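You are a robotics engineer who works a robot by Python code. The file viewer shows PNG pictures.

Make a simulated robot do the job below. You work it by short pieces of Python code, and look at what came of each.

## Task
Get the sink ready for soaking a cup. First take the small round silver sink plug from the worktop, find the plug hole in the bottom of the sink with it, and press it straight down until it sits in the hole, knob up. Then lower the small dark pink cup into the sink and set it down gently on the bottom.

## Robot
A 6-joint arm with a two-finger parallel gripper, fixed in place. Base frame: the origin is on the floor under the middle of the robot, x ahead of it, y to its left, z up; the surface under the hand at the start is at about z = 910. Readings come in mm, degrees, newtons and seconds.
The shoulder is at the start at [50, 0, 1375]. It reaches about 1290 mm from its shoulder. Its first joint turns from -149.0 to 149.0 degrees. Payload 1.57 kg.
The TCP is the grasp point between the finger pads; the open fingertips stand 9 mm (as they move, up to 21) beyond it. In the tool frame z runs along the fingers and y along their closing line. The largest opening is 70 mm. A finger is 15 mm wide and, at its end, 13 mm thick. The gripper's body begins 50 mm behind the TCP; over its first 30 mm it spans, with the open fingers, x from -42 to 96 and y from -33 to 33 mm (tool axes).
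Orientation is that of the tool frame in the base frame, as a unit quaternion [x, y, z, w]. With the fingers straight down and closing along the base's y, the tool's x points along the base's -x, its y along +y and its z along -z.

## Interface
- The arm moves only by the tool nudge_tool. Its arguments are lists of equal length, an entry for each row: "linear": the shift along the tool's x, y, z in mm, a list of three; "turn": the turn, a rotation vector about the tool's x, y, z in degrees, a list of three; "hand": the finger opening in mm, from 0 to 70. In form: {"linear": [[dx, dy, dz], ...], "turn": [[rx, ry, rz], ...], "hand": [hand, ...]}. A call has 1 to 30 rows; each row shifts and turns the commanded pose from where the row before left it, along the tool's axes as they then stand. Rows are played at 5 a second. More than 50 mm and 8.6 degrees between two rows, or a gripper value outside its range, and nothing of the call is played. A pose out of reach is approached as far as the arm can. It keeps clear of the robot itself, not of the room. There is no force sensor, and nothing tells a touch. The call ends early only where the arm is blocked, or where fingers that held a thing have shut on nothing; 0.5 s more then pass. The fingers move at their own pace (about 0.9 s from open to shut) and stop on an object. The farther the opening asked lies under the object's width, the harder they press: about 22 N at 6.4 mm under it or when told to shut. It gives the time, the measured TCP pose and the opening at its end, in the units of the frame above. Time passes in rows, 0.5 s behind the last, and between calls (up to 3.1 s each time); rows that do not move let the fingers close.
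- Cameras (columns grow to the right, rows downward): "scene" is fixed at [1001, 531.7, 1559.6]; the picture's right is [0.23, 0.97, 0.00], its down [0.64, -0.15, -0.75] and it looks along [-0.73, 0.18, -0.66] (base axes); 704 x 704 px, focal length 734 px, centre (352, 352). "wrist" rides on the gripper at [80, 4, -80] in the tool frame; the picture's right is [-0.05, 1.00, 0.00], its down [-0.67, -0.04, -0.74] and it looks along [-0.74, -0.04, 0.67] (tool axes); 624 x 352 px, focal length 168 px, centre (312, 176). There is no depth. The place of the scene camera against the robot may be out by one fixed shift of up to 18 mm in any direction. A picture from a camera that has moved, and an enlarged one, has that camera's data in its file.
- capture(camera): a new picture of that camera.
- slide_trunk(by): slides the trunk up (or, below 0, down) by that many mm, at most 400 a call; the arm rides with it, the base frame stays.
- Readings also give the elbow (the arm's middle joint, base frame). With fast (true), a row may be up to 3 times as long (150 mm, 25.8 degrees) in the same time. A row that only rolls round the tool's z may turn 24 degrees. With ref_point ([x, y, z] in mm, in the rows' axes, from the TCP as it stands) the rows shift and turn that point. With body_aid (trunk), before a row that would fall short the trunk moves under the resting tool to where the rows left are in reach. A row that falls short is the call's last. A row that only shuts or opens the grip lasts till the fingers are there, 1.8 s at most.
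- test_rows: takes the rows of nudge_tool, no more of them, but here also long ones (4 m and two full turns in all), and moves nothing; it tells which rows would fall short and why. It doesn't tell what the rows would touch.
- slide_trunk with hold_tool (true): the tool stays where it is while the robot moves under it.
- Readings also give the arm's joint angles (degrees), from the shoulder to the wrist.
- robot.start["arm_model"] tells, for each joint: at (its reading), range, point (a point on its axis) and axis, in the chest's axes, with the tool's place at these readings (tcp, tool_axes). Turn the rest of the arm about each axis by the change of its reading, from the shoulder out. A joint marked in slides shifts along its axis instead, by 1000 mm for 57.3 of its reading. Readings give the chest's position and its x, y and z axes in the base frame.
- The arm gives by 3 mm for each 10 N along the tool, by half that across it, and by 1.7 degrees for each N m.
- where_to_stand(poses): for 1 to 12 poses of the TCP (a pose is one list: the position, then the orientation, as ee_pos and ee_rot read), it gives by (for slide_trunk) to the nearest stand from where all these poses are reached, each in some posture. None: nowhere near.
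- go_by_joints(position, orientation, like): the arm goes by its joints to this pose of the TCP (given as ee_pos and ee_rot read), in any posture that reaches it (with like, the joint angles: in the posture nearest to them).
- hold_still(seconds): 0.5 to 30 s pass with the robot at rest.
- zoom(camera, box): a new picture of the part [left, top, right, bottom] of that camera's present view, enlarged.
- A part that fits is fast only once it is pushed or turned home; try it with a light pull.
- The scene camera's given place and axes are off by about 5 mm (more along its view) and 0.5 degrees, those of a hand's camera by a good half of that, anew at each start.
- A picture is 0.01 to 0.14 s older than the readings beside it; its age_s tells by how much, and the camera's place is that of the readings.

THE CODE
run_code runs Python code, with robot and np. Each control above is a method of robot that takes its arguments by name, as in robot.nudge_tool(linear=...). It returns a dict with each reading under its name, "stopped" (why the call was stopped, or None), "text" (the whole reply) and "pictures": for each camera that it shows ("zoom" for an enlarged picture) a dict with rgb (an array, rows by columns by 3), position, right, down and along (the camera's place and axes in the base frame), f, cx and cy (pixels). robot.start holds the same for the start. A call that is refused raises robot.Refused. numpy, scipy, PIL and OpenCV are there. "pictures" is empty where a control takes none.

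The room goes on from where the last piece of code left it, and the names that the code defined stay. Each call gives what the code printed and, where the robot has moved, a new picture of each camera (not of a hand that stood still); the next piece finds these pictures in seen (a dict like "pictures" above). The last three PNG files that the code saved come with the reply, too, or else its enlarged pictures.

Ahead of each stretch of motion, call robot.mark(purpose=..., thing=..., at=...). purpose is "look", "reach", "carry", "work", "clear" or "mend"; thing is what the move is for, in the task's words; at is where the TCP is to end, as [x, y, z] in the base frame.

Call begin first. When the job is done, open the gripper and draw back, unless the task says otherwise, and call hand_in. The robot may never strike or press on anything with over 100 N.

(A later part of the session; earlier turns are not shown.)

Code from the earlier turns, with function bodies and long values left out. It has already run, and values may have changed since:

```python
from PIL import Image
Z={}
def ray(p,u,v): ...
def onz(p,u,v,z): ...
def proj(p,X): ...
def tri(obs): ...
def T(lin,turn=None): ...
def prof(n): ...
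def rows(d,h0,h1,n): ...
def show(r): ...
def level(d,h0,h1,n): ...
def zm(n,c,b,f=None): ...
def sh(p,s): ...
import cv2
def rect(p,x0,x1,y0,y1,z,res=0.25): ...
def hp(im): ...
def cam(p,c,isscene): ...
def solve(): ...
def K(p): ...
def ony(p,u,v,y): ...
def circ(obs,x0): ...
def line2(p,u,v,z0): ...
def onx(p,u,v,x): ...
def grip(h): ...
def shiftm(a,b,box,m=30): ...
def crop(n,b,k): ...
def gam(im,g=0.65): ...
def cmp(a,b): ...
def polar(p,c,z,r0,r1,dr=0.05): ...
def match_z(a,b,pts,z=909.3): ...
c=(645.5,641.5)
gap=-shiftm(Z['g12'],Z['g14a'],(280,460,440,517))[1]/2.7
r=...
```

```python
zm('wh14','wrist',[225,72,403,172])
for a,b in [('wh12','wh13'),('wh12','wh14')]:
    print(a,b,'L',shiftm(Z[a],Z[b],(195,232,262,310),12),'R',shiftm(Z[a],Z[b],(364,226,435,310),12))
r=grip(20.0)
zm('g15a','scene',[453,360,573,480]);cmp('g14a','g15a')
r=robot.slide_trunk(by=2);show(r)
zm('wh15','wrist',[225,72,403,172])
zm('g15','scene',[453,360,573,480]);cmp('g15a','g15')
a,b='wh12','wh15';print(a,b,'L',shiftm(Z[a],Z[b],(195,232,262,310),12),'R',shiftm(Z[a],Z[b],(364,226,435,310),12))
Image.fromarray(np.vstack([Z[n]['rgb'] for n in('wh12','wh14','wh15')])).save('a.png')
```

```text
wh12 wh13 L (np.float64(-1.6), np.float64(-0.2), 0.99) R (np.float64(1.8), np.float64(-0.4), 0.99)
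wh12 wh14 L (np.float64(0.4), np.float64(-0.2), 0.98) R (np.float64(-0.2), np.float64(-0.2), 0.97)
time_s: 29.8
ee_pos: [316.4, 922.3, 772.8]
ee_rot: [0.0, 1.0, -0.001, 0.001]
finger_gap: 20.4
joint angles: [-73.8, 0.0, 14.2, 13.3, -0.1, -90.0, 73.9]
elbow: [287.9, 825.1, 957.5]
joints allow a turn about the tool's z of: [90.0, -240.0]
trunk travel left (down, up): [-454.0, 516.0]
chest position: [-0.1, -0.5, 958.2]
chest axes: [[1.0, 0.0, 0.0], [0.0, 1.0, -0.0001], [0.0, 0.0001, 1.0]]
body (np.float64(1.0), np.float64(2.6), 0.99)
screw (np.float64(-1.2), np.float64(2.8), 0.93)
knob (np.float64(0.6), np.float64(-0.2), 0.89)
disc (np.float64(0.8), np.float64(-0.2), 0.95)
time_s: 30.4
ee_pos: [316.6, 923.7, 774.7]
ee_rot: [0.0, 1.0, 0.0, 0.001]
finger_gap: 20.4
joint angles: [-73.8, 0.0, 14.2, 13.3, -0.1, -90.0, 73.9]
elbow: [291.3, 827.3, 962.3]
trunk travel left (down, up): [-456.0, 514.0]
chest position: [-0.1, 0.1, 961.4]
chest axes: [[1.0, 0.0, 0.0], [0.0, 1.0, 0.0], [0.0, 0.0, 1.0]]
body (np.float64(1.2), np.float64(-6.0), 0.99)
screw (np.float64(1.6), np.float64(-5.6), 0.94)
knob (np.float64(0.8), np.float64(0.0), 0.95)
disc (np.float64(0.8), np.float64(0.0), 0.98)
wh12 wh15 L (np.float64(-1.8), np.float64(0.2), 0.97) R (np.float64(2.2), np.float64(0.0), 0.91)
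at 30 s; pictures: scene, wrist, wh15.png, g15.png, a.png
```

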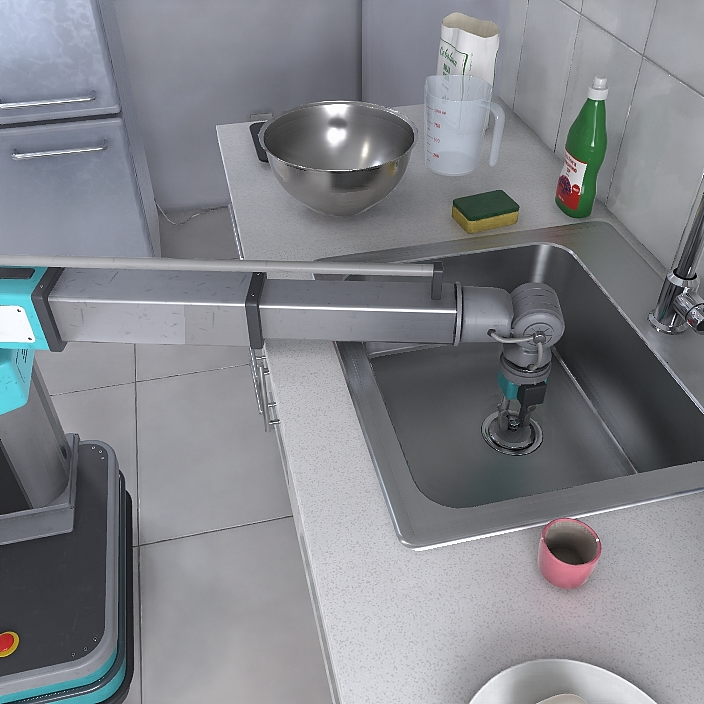

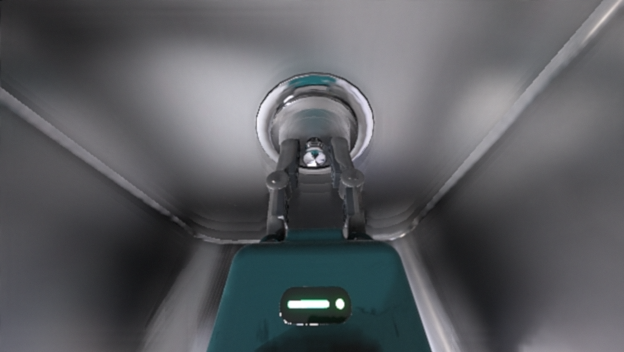

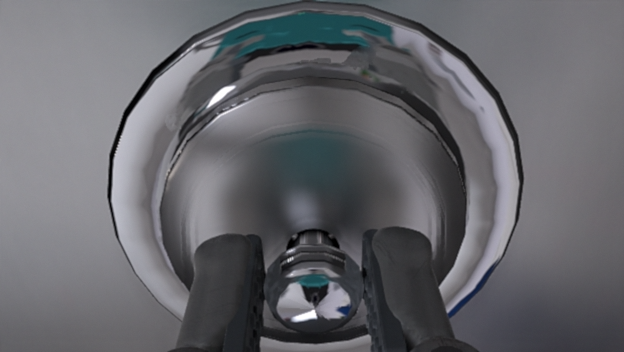

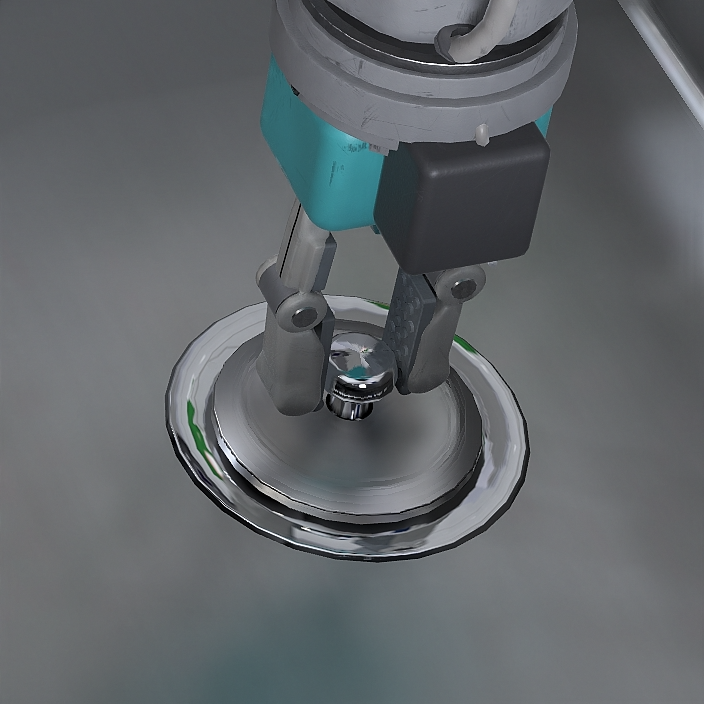

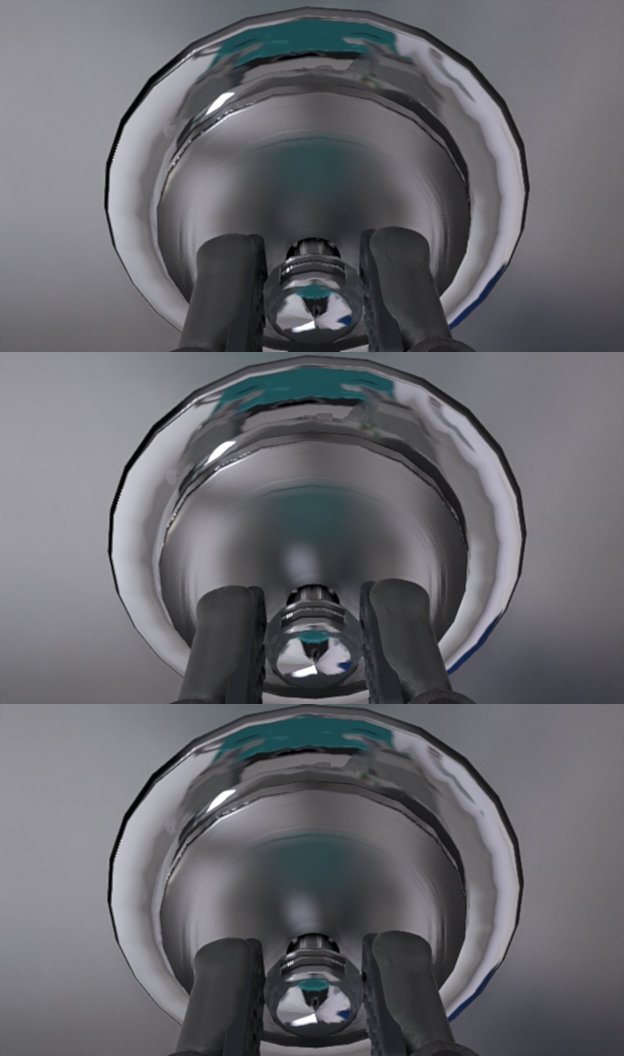

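```python
robot.mark(purpose='clear',thing='sink plug',at=[317,923,775])
r=grip(70);R16=r
zm('wh16','wrist',[214,66,414,179])
zm('g16','scene',[453,360,573,480]);cmp('g15','g16');cmp('g12','g16')
c=(316.9,923.6)
Image.fromarray(np.vstack([polar(K('g16'),c,742.7,28,38),polar(K('wh16'),c,739.3,40,50),polar(K('wh16'),c,742.7,28,38)])).save('b.png')
```

```text
time_s: 31.6
ee_pos: [316.6, 923.8, 774.5]
ee_rot: [0.0, 1.0, 0.0, 0.001]
finger_gap: 70.1
joint angles: [-73.8, 0.0, 14.2, 13.3, -0.1, -90.0, 73.9]
elbow: [291.3, 827.3, 962.3]
joints allow a turn about the tool's z of: [90.0, -240.0]
trunk travel left (down, up): [-456.0, 514.0]
chest position: [-0.1, 0.2, 961.3]
chest axes: [[1.0, 0.0, 0.0], [0.0, 1.0, -0.0001], [0.0, 0.0001, 1.0]]
body (np.float64(0.2), np.float64(0.4), 0.98)
screw (np.float64(6.2), np.float64(1.4), 0.43)
knob (np.float64(0.0), np.float64(0.0), 0.83)
disc (np.float64(0.0), np.float64(0.0), 0.94)
body (np.float64(3.0), np.float64(-13.0), 0.99)
screw (np.float64(14.4), np.float64(-8.6), 0.51)
knob (np.float64(1.2), np.float64(0.8), 0.71)
disc (np.float64(1.4), np.float64(0.6), 0.81)
at 32 s; pictures: scene, wrist, wh16.png, g16.png, b.png
```

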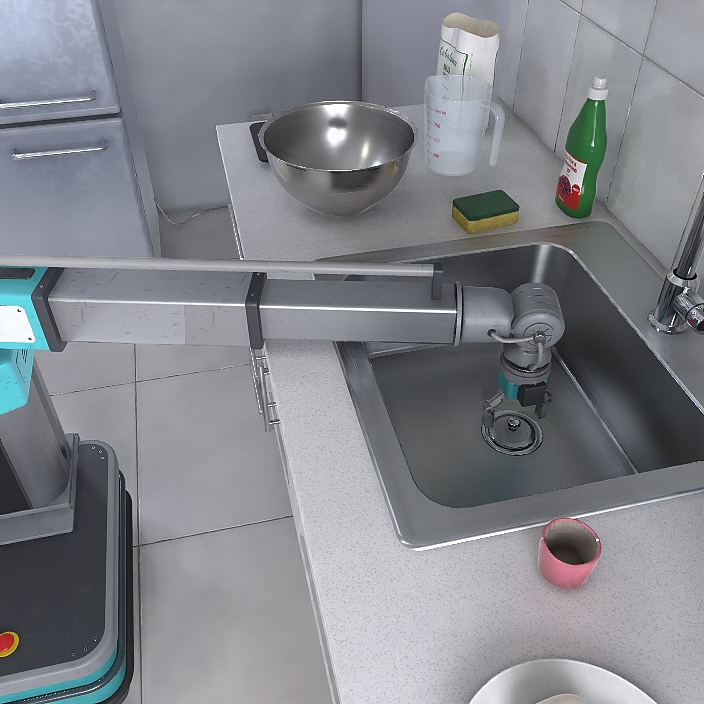

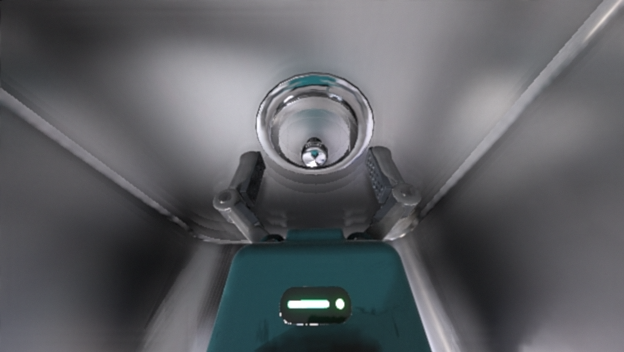

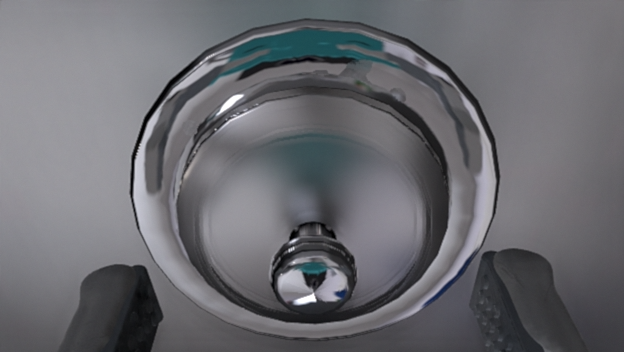

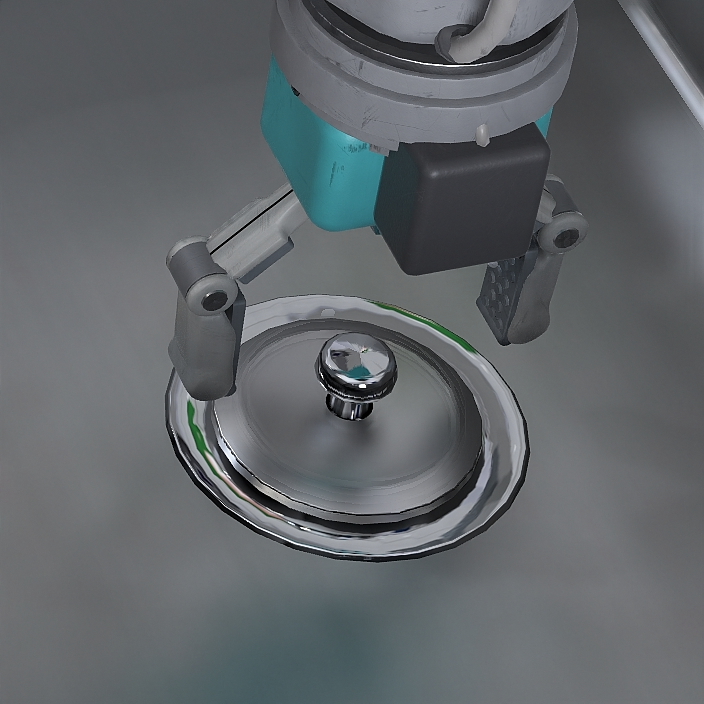

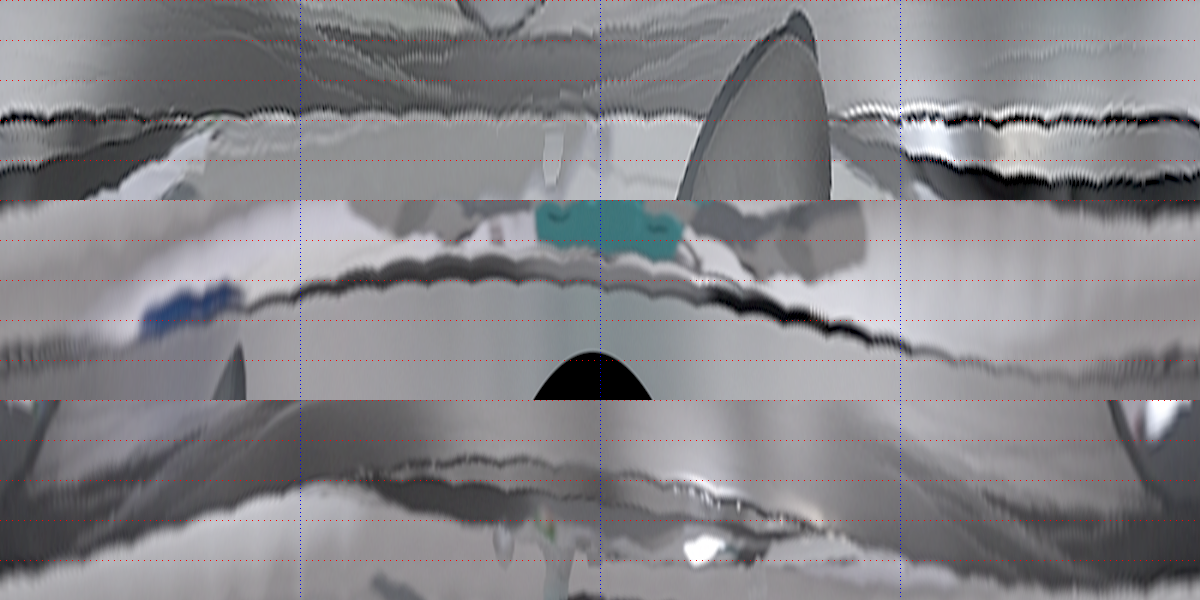

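```python
robot.mark(purpose='work',thing='sink plug',at=[317,881.5,771])
r=robot.slide_trunk(by=3);show(r)
r=robot.nudge_tool(**rows([0,-41.5],70,70,3));show(r);R17=r
zm('wh17','wrist',[290,76,490,189])
zm('g17','scene',[435,360,555,480])
print('knob',tri([(K('g16'),361,353),(K('wh16'),314,290)]))
```

```text
time_s: 32.1
ee_pos: [317.6, 922.1, 777.6]
ee_rot: [0.0, 1.0, 0.0, 0.001]
finger_gap: 70.1
joint angles: [-73.9, 0.0, 14.2, 13.4, -0.1, -90.0, 73.9]
elbow: [287.6, 828.3, 966.5]
trunk travel left (down, up): [-459.0, 511.0]
chest position: [-0.3, -0.1, 964.3]
chest axes: [[1.0, 0.0, 0.0], [0.0, 1.0, 0.0], [0.0, 0.0, 1.0]]
time_s: 33.2
ee_pos: [318.8, 880.9, 777.1]
ee_rot: [0.0, 1.0, 0.0, 0.001]
finger_gap: 70.1
joint angles: [-73.0, 0.0, 13.0, 12.2, -0.1, -90.0, 73.0]
elbow: [290.4, 785.3, 962.3]
joints allow a turn about the tool's z of: [100.0, -240.0]
trunk travel left (down, up): [-459.0, 511.0]
chest position: [-0.3, 0.0, 963.9]
chest axes: [[1.0, 0.0, 0.0], [0.0, 1.0, -0.0001], [0.0, 0.0001, 1.0]]
knob (array([318.2, 922.5, 766.8]), [np.float64(0.5744023955714738), np.float64(0.5744023955715098)])
at 33 s; pictures: scene, wrist, wh17.png, g17.png
```

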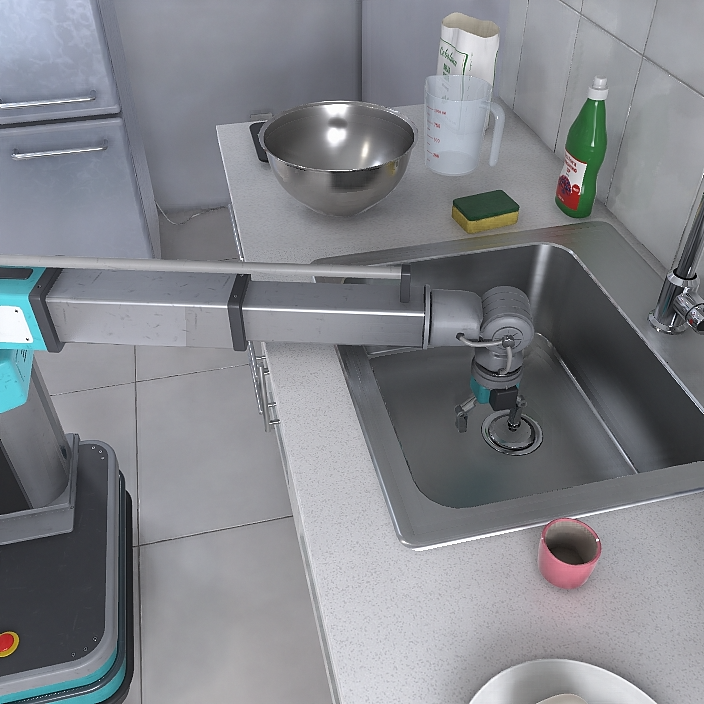

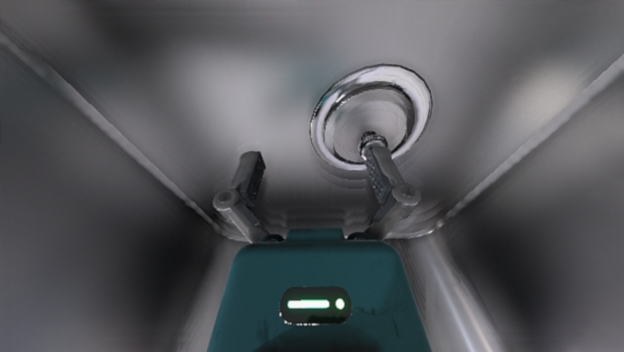

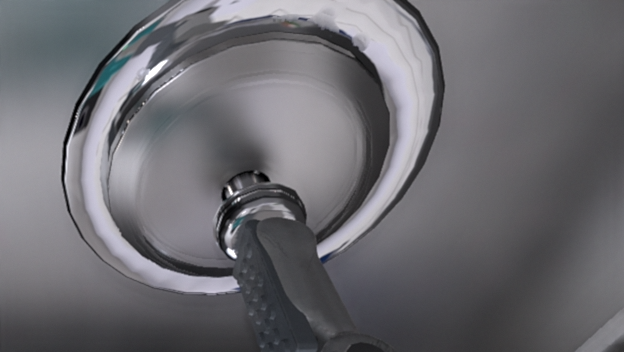

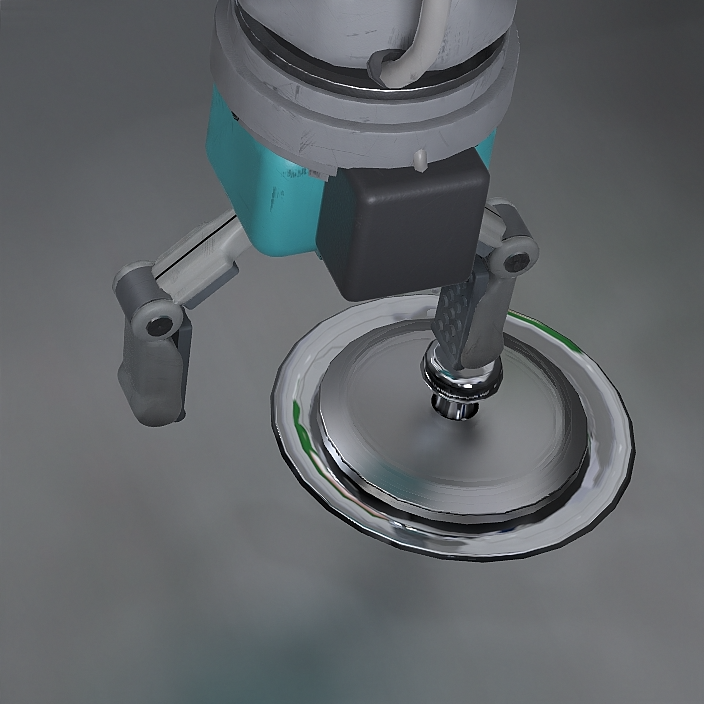

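```python
def probe(by,n):
    r=robot.slide_trunk(by=by)
    print(r['ee_pos'],r['ee_rot'],r['finger_gap'],r['joint angles'],r['chest axes'][2],r['stopped'])
    zm(n,'scene',[435,360,555,480])
    for nm,b in dict(body=(240,140,490,260),Lscrew=(135,302,182,345),Rscrew=(492,238,538,280),disc=(385,460,545,520),knob=(425,378,500,420)).items():
        print('  ',nm,[float(v) for v in shiftm(Z['g17'],Z[n],b)])
    return r
r=probe(-4.2,'g18')
```

```text
[318.5, 881.5, 774.2] [0.0, 1.0, 0.007, 0.0] 70.3 [-73.0, 0.0, 13.0, 12.2, 0.1, -89.2, 73.0] [-0.0003, -0.0007, 1.0] None
   body [-3.8, 7.6, 0.97]
   Lscrew [-0.2, 8.0, 0.97]
   Rscrew [0.8, 3.6, 0.93]
   disc [-0.4, 0.0, 0.96]
   knob [0.0, 0.2, 0.92]
at 34 s; pictures: scene, wrist, g18.png
```

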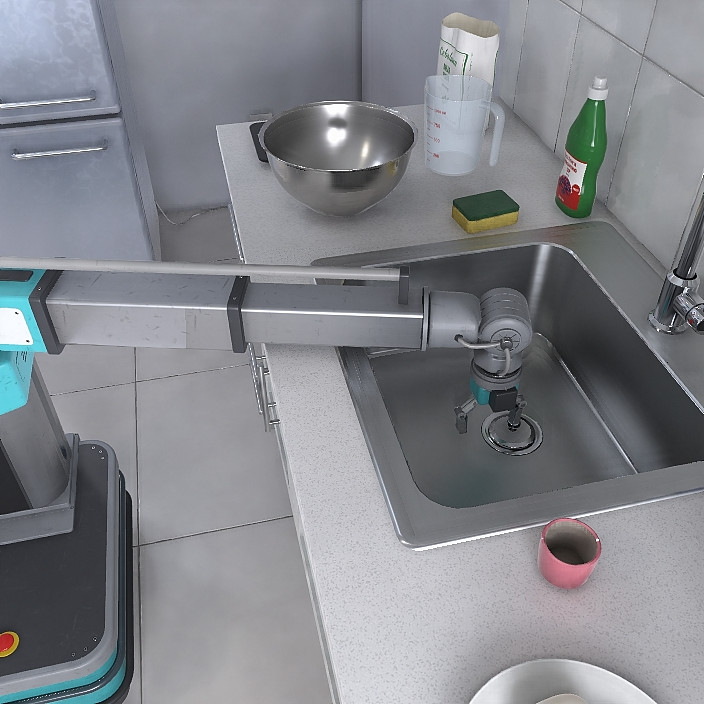

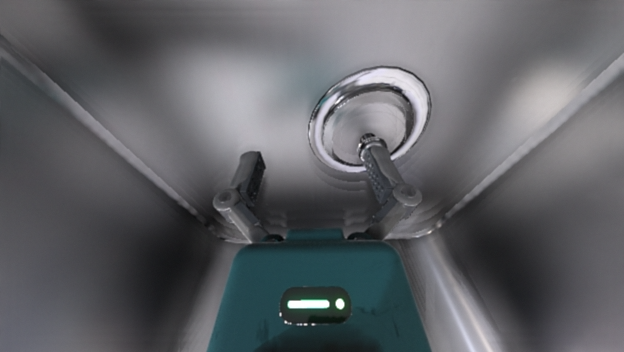

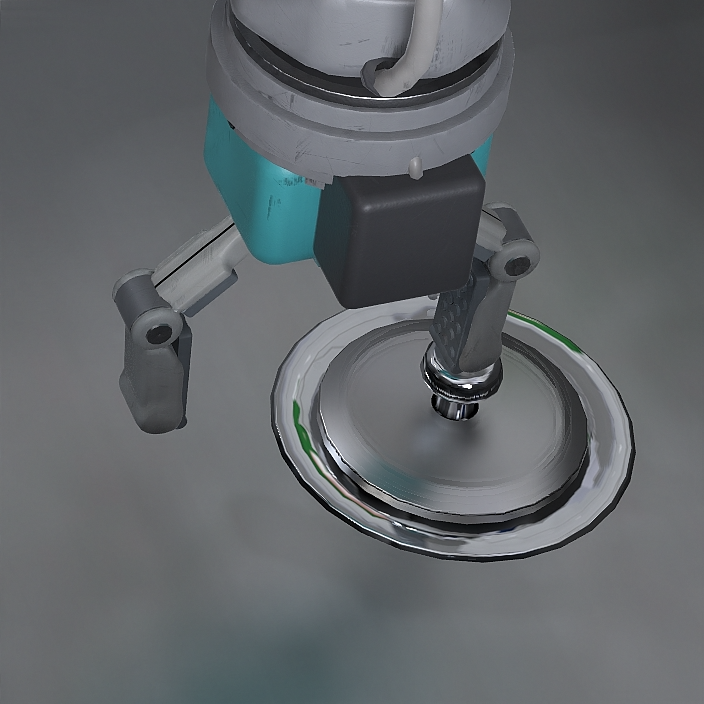

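```python
r=probe(-1.7,'g19')
```

```text
[318.1, 881.5, 775.2] [0.0, 1.0, 0.013, 0.001] 70.3 [-73.0, 0.0, 13.0, 12.1, 0.3, -88.6, 73.0] [-0.0005, -0.0012, 1.0] None
   body [-6.8, 10.6, 0.95]
   Lscrew [-0.4, 11.2, 0.93]
   Rscrew [1.0, 3.8, 0.95]
   disc [-0.4, 0.0, 0.96]
   knob [0.0, 0.2, 0.92]
at 34 s; pictures: scene, wrist, g19.png
```

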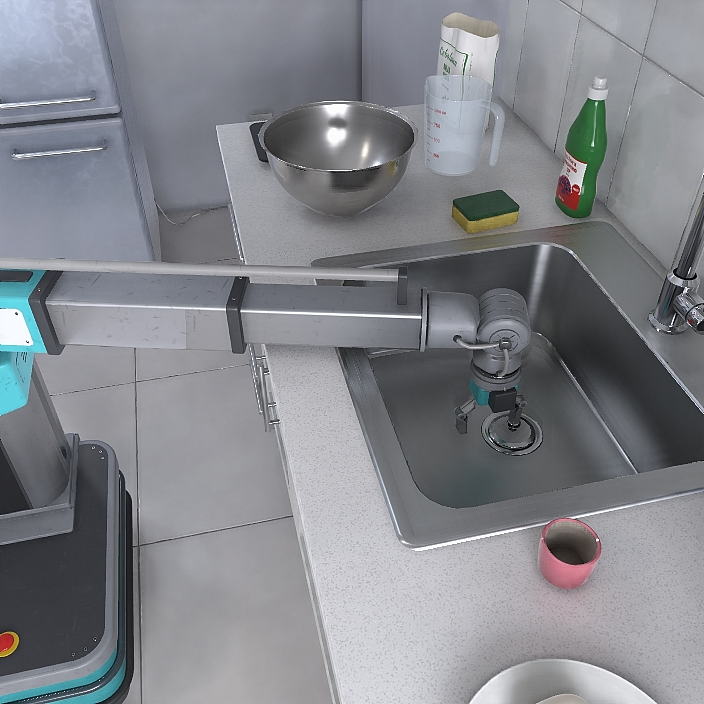

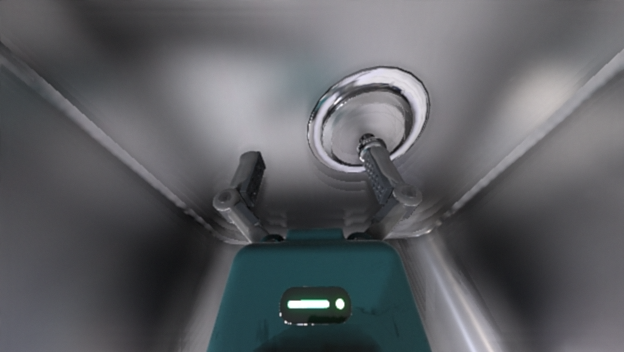

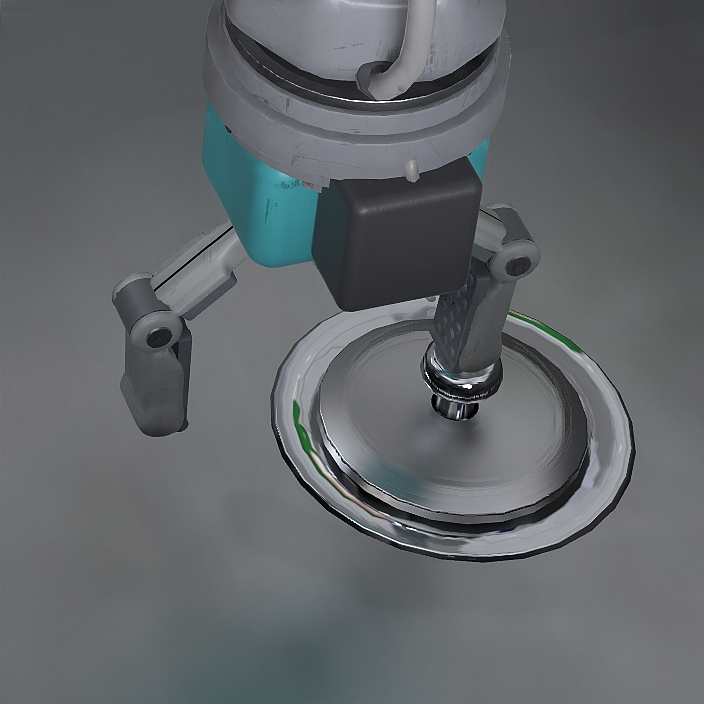

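```python
robot.mark(purpose='clear',thing='sink plug',at=[318,881,992])
r=robot.slide_trunk(by=220);show(r);R20=r
W20=robot.capture(camera='wrist')['pictures']['wrist']
zm('ws20','wrist',[230,50,450,174])
zm('g20','scene',[453,360,573,480]);cmp('g16','g20')
robot.mark(purpose='reach',thing='cup',at=[641,820,945])
zt=r['chest position'][2]-186.4
r=robot.go_by_joints(position=[641,820,float(zt)],orientation=[0,1,0,0],like=[-54.2,0,15.6,14.8,0,-90,54.2]);show(r);R21=r
zm('wc21','wrist',[214,70,414,183])
zm('g21','scene',[505,460,655,610])
```

```text
time_s: 37.2
ee_pos: [317.4, 880.0, 991.7]
ee_rot: [0.0, 1.0, 0.0, 0.0]
finger_gap: 70.4
joint angles: [-73.1, 0.0, 13.0, 12.2, -0.1, -90.0, 73.1]
elbow: [289.5, 784.7, 1177.8]
trunk travel left (down, up): [-673.0, 297.0]
chest position: [0.2, 0.8, 1177.1]
chest axes: [[1.0, 0.0, 0.0], [0.0, 1.0, -0.0001], [0.0, 0.0001, 1.0]]
body (np.float64(30.4), np.float64(7.0), 0.19)
screw (np.float64(0.0), np.float64(0.0), 1.0)
knob (np.float64(0.0), np.float64(0.0), 0.93)
disc (np.float64(0.0), np.float64(0.0), 0.91)
time_s: 39.3
ee_pos: [641.2, 819.1, 993.2]
ee_rot: [0.0, 1.0, 0.0, 0.0]
finger_gap: 70.4
joint angles: [-54.2, 0.0, 15.6, 14.8, 0.0, -90.0, 54.2]
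elbow: [581.8, 736.3, 1179.0]
trunk travel left (down, up): [-673.0, 297.0]
chest position: [0.3, 0.8, 1177.5]
chest axes: [[1.0, 0.0, -0.0001], [0.0, 1.0, 0.0], [0.0001, 0.0, 1.0]]
at 39 s; pictures: scene, wrist, g20.png, wc21.png, g21.png
```

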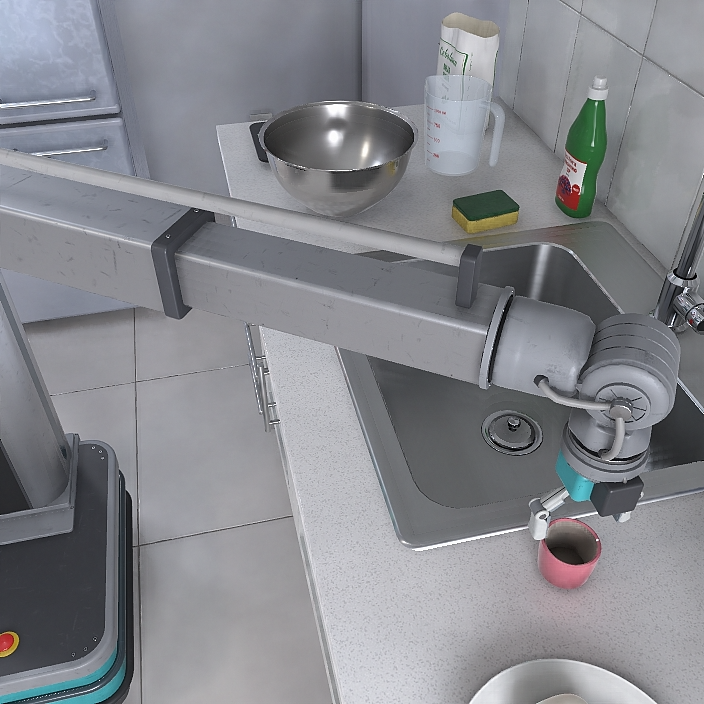

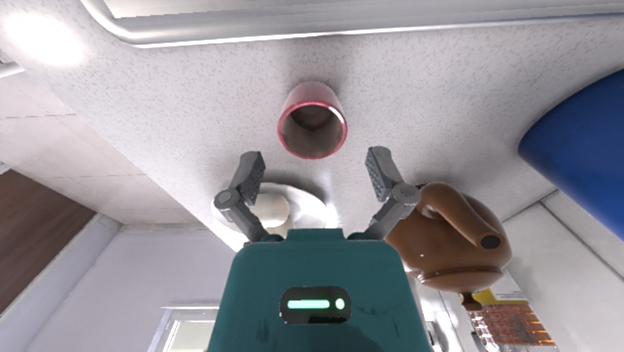

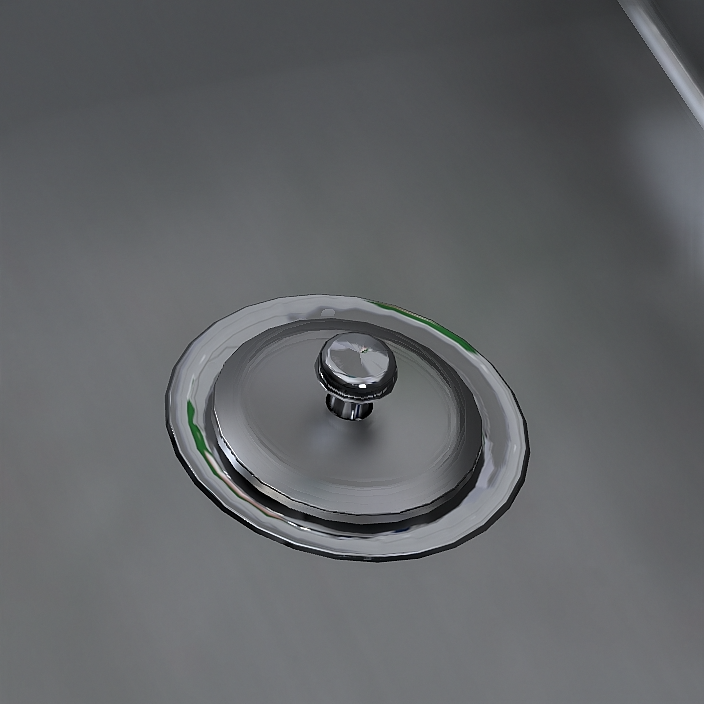

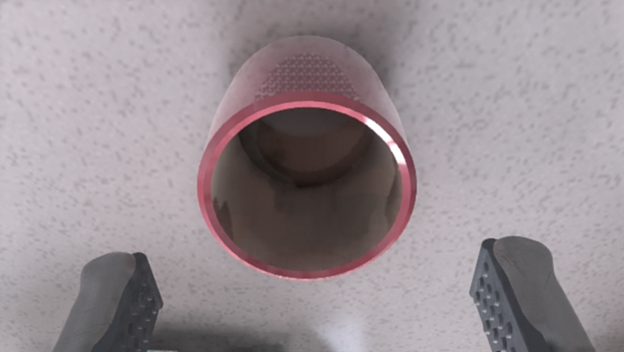

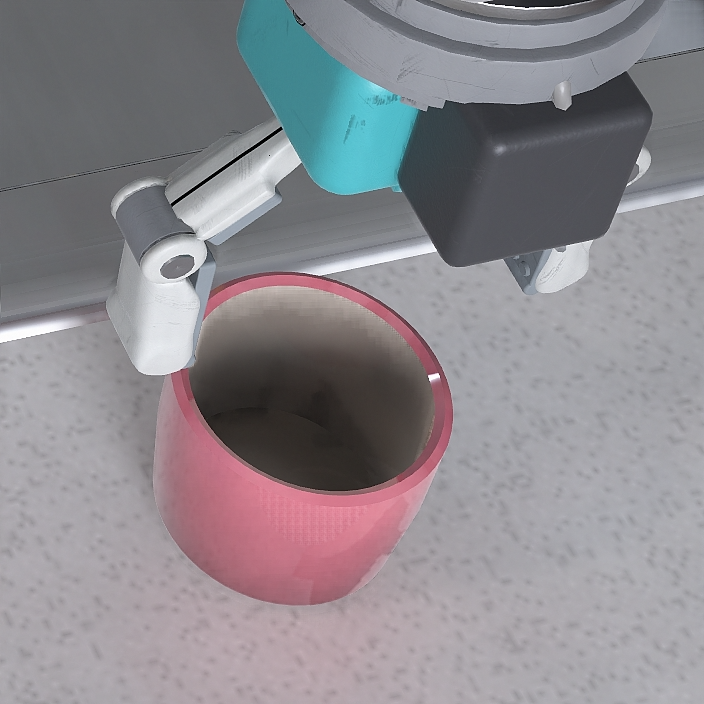

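```python
cupS=('cup',[(185,245),(325,134),(537,315),(400,427),(250,367),(470,190),(215,172),(505,390)])
cc=circ([cupS,('wc21',[(197,185),(417,185),(305,90),(305,280),(228,120),(385,120),(235,259),(385,253)])],[641,820,955,28]);print(cc)
print('screw',onz(K('g21'),177,266,991.5+31.2)-[8.9,-46,31.2])
e=cc[0][:2]-np.array(R21['ee_pos'][:2]);print(e)
if np.abs(e).max()<2:
    r=robot.slide_trunk(by=-48);show(r);R22=r
    zm('wc22','wrist',[194,95,434,230])
    zm('g22','scene',[495,470,645,620])
```

```text
(array([641.2, 818.6, 956.5,  27.9]), np.float64(1.0595407877063607))
screw [641.1 820.3 991.5]
[ 0.  -0.5]
time_s: 40.5
ee_pos: [641.6, 819.7, 944.1]
ee_rot: [0.0, 1.0, 0.0, 0.0]
finger_gap: 70.4
joint angles: [-54.2, 0.0, 15.6, 14.8, -0.1, -90.0, 54.2]
elbow: [582.7, 740.1, 1127.7]
trunk travel left (down, up): [-625.0, 345.0]
chest position: [0.5, 0.6, 1131.1]
chest axes: [[1.0, 0.0, 0.0], [0.0, 1.0, -0.0001], [0.0, 0.0001, 1.0]]
at 40 s; pictures: scene, wrist, wc22.png, g22.png
```

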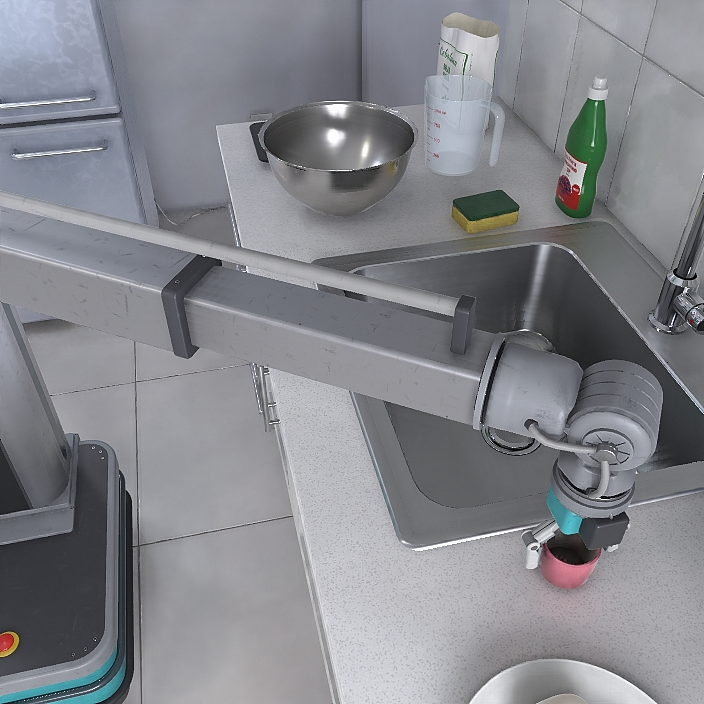

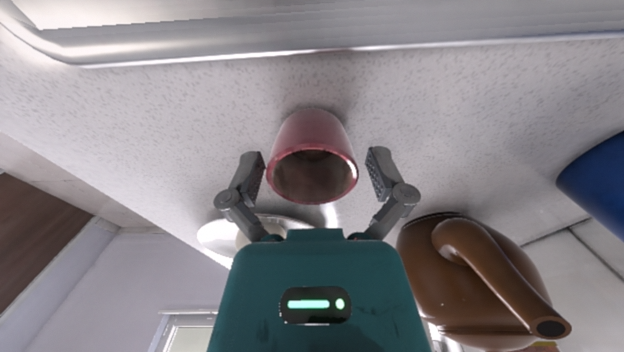

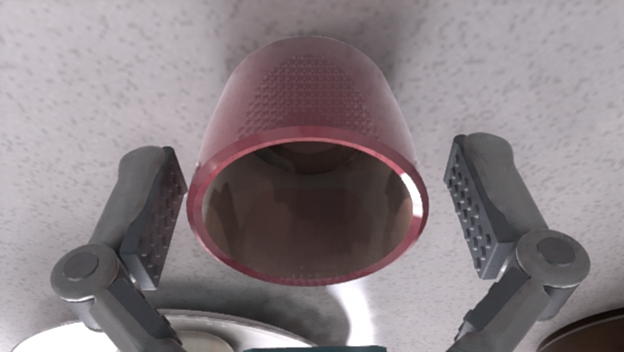

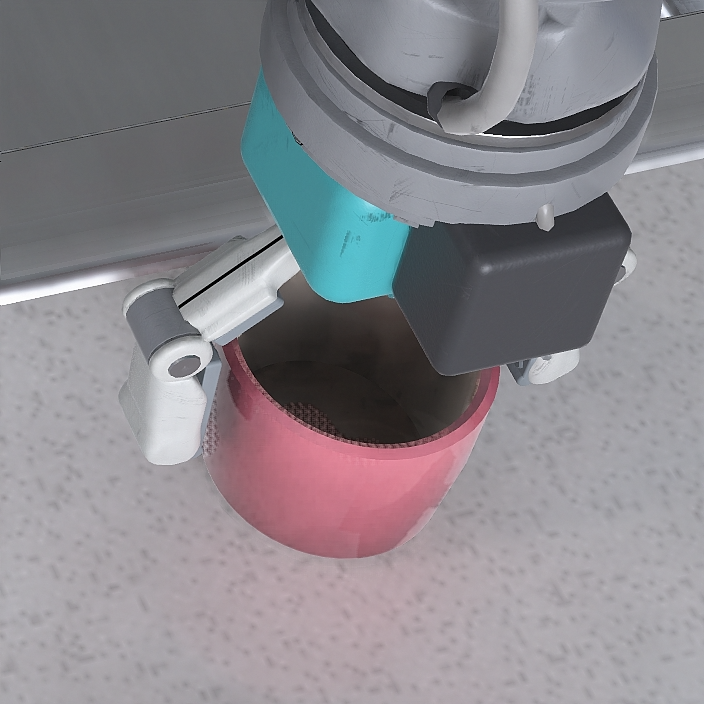

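```python
r=grip(47);R23=r
zm('wc23','wrist',[194,95,434,230])
if 50<r['finger_gap']<59:
    robot.mark(purpose='carry',thing='cup',at=[415,885,775])
    r=robot.slide_trunk(by=40);show(r)
    zm('wc24','wrist',[194,95,434,230])
    s=shiftm(Z['wc23'],Z['wc24'],(215,110,410,290));print(s)
    if abs(s[1])<4 and s[2]>0.7 and not r['stopped']:
        r=robot.go_by_joints(position=[415,885,984.0],orientation=[0,1,0,0],like=[-67.6,0,14.1,13.3,0,-90,67.6]);show(r);R25=r
        zm('wc25','wrist',[194,95,434,230])
```

```text
time_s: 41.2
ee_pos: [641.6, 819.8, 944.3]
ee_rot: [0.0, 1.0, -0.001, 0.0]
finger_gap: 54.8
joint angles: [-54.2, 0.0, 15.6, 14.8, -0.1, -90.0, 54.2]
elbow: [582.7, 740.1, 1127.7]
joints allow a turn about the tool's z of: [110.0, -220.0]
trunk travel left (down, up): [-625.0, 345.0]
chest position: [0.4, 0.5, 1131.2]
chest axes: [[1.0, 0.0, 0.0], [0.0, 1.0, 0.0], [0.0, 0.0, 1.0]]
time_s: 42.1
ee_pos: [639.9, 820.8, 984.9]
ee_rot: [0.0, 1.0, 0.0, 0.0]
finger_gap: 54.8
joint angles: [-54.2, 0.0, 15.6, 14.8, -0.1, -90.0, 54.3]
elbow: [583.9, 739.4, 1174.5]
trunk travel left (down, up): [-665.0, 305.0]
chest position: [0.8, 0.1, 1170.1]
chest axes: [[1.0, 0.0, 0.0], [0.0, 1.0, 0.0001], [0.0, -0.0001, 1.0]]
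(np.float64(0.4), np.float64(-0.4), 0.89)
time_s: 43.8
ee_pos: [414.0, 884.4, 983.1]
ee_rot: [0.0, 1.0, -0.001, 0.0]
finger_gap: 54.8
joint angles: [-67.6, 0.0, 14.0, 13.3, -0.1, -90.0, 67.7]
elbow: [374.6, 791.8, 1171.4]
trunk travel left (down, up): [-665.0, 305.0]
chest position: [-0.4, 0.1, 1170.8]
chest axes: [[1.0, 0.0, -0.0001], [0.0, 1.0, -0.0001], [0.0001, 0.0001, 1.0]]
at 44 s; pictures: scene, wrist, wc23.png, wc24.png, wc25.png
```

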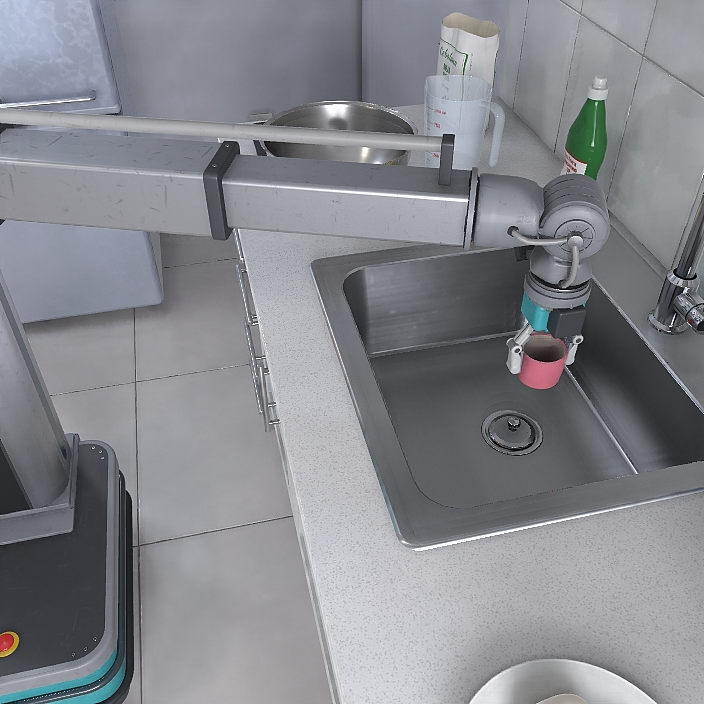

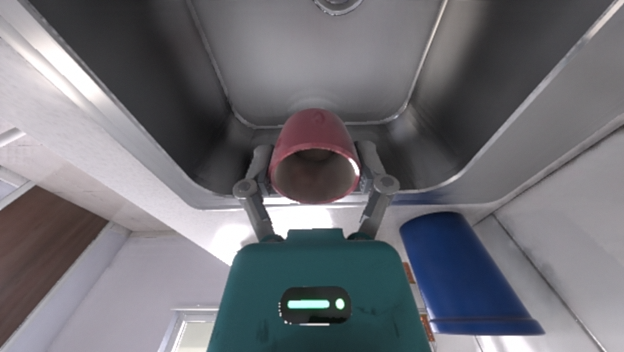

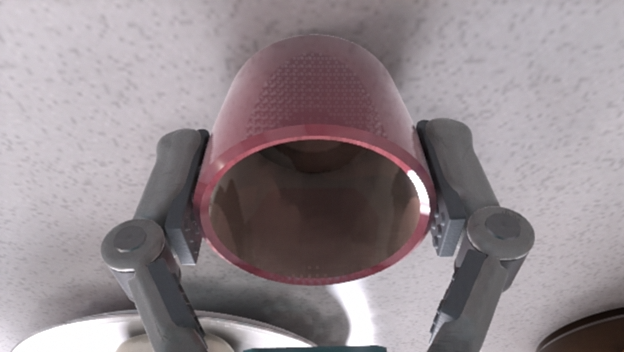

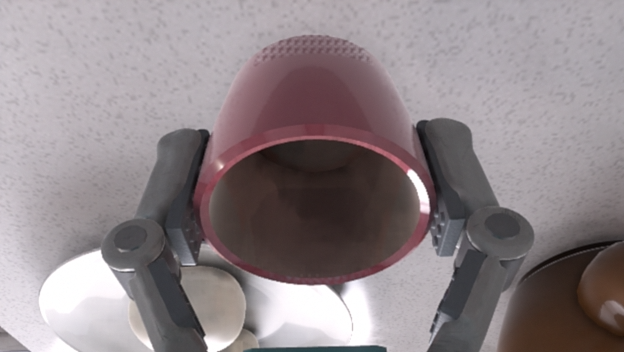

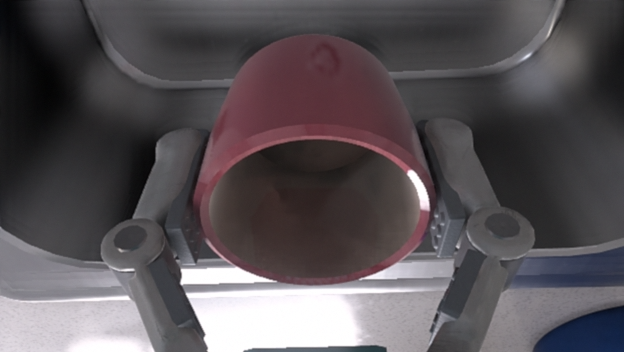

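```python
W25=seen['wrist']
for z in (739,744,749):
    print(z,onz(K('sink'),510,392,z),onz(K(W25),427,52,z),'|',onz(K(W25),265,126,z),onz(K(W20),312,150,z))
r=robot.slide_trunk(by=-193);show(r);R26=r
zm('wc26','wrist',[214,70,414,183])
zm('g26','scene',[450,420,570,540])
```

```text
739 [ 292.7 1067.7  739. ] [ 409.7 1065.4  739. ] | [529.7 775.9 739. ] [510.3 870.8 739. ]
744 [ 296.9 1064.4  744. ] [ 408.5 1062.6  744. ] | [526.7 777.6 744. ] [506.2 871.  744. ]
749 [ 301.2 1061.1  749. ] [ 407.4 1059.9  749. ] | [523.7 779.3 749. ] [502.1 871.2 749. ]
time_s: 46.5
ee_pos: [414.0, 885.8, 791.3]
ee_rot: [0.0, 1.0, -0.001, 0.0]
finger_gap: 54.8
joint angles: [-67.6, 0.0, 14.0, 13.3, -0.1, -90.0, 67.6]
elbow: [377.7, 795.3, 975.5]
trunk travel left (down, up): [-472.0, 498.0]
chest position: [-0.4, 0.3, 977.4]
chest axes: [[1.0, 0.0, 0.0], [0.0, 1.0, -0.0002], [0.0, 0.0002, 1.0]]
at 46 s; pictures: scene, wrist, wc26.png, g26.png
```

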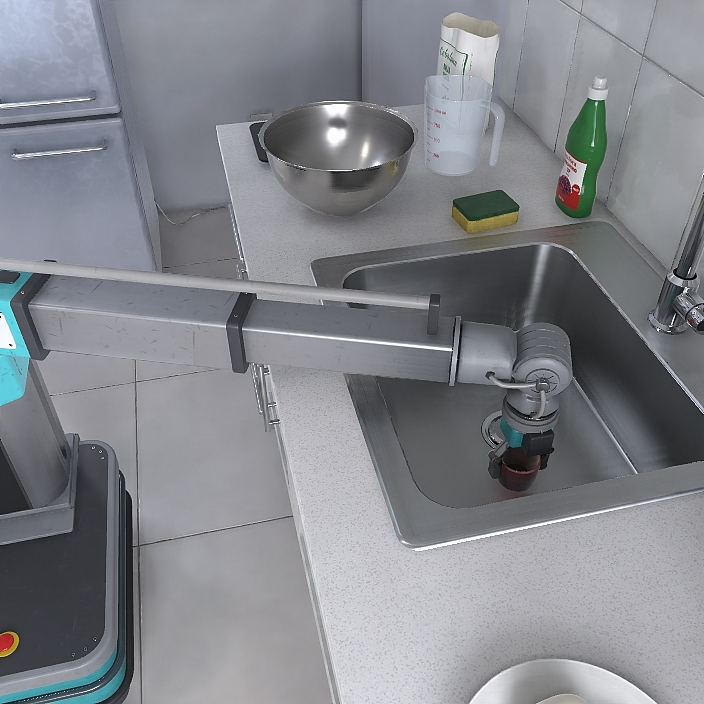

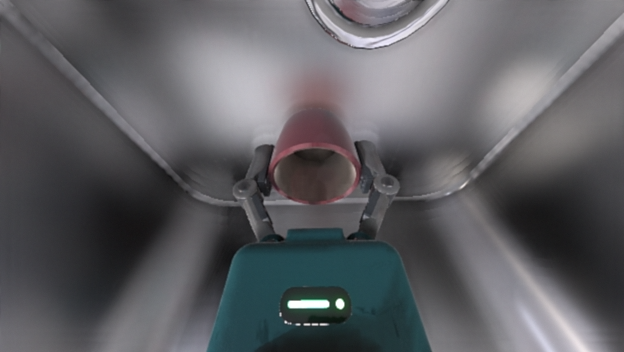

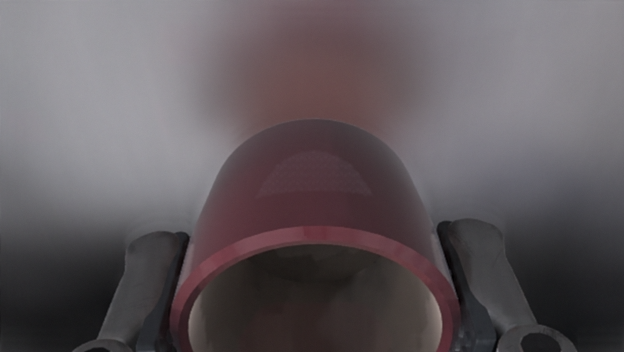

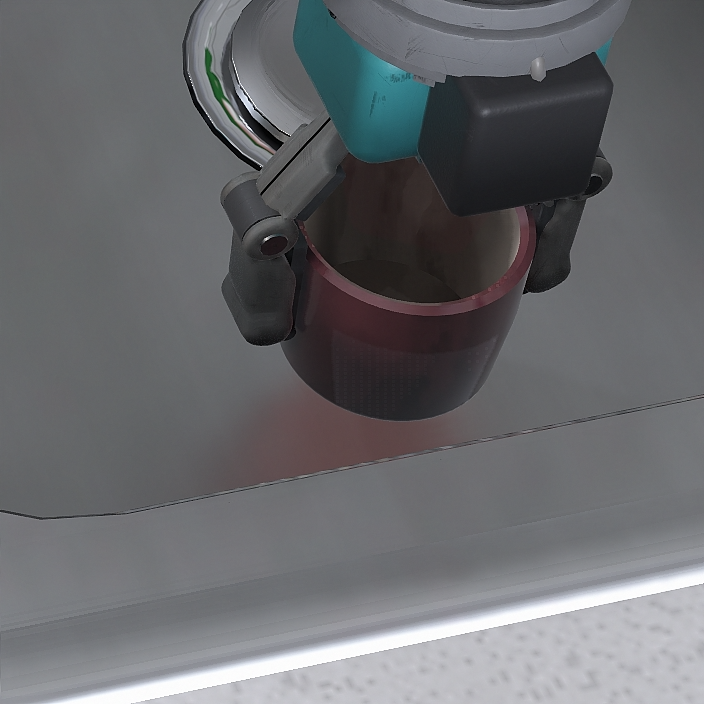

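```python
W26=seen['wrist']
for z in (739,744,749): print(z,onz(K(W25),265,126,z),onz(K(W26),400,199,z),onz(K(W26),560,85,z))
for by in (-13,-2,-1,-1,-1):
    r=robot.slide_trunk(by=by)
    p=robot.zoom(camera='wrist',box=[214,70,414,183])['pictures']['zoom']
    s=shiftm(Z['wc26'],p,(200,210,430,320),15)
    print(by,r['ee_pos'],r['ee_rot'],r['chest axes'][2],r['trunk travel left (down, up)'],s)
    if r['chest axes'][2][1]<=-0.0002 or s[1]>1.0: break
zm('wc27','wrist',[214,70,414,183])
zm('g27','scene',[450,420,570,540])
```

```text
739 [529.7 775.9 739. ] [ 538. 1004.  739.] [ 390.9 1069.6  739. ]
744 [526.7 777.6 744. ] [530.4 999.6 744. ] [ 388.8 1062.8  744. ]
749 [523.7 779.3 749. ] [522.8 995.3 749. ] [ 386.8 1056.   749. ]
-13 [414.6, 885.3, 777.9] [0.0, 1.0, -0.001, 0.0] [0.0001, 0.0002, 1.0] [-459.0, 511.0] (np.float64(0.0), np.float64(-0.2), 0.99)
-2 [415.7, 886.6, 776.1] [0.0, 1.0, -0.001, 0.0] [0.0001, 0.0002, 1.0] [-457.0, 513.0] (np.float64(0.0), np.float64(-0.2), 0.99)
-1 [414.4, 885.1, 773.4] [0.0, 1.0, -0.001, 0.0] [0.0, 0.0001, 1.0] [-456.0, 514.0] (np.float64(-0.2), np.float64(-0.2), 0.99)
-1 [414.3, 885.1, 773.4] [0.0, 1.0, -0.001, 0.0] [0.0, 0.0002, 1.0] [-455.0, 515.0] (np.float64(0.0), np.float64(-0.2), 0.99)
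-1 [414.3, 885.1, 773.1] [0.0, 1.0, 0.0, 0.0] [-0.0003, -0.0006, 1.0] [-454.0, 516.0] (np.float64(-0.2), np.float64(0.0), 0.99)
at 50 s; pictures: scene, wrist, wc27.png, g27.png
```

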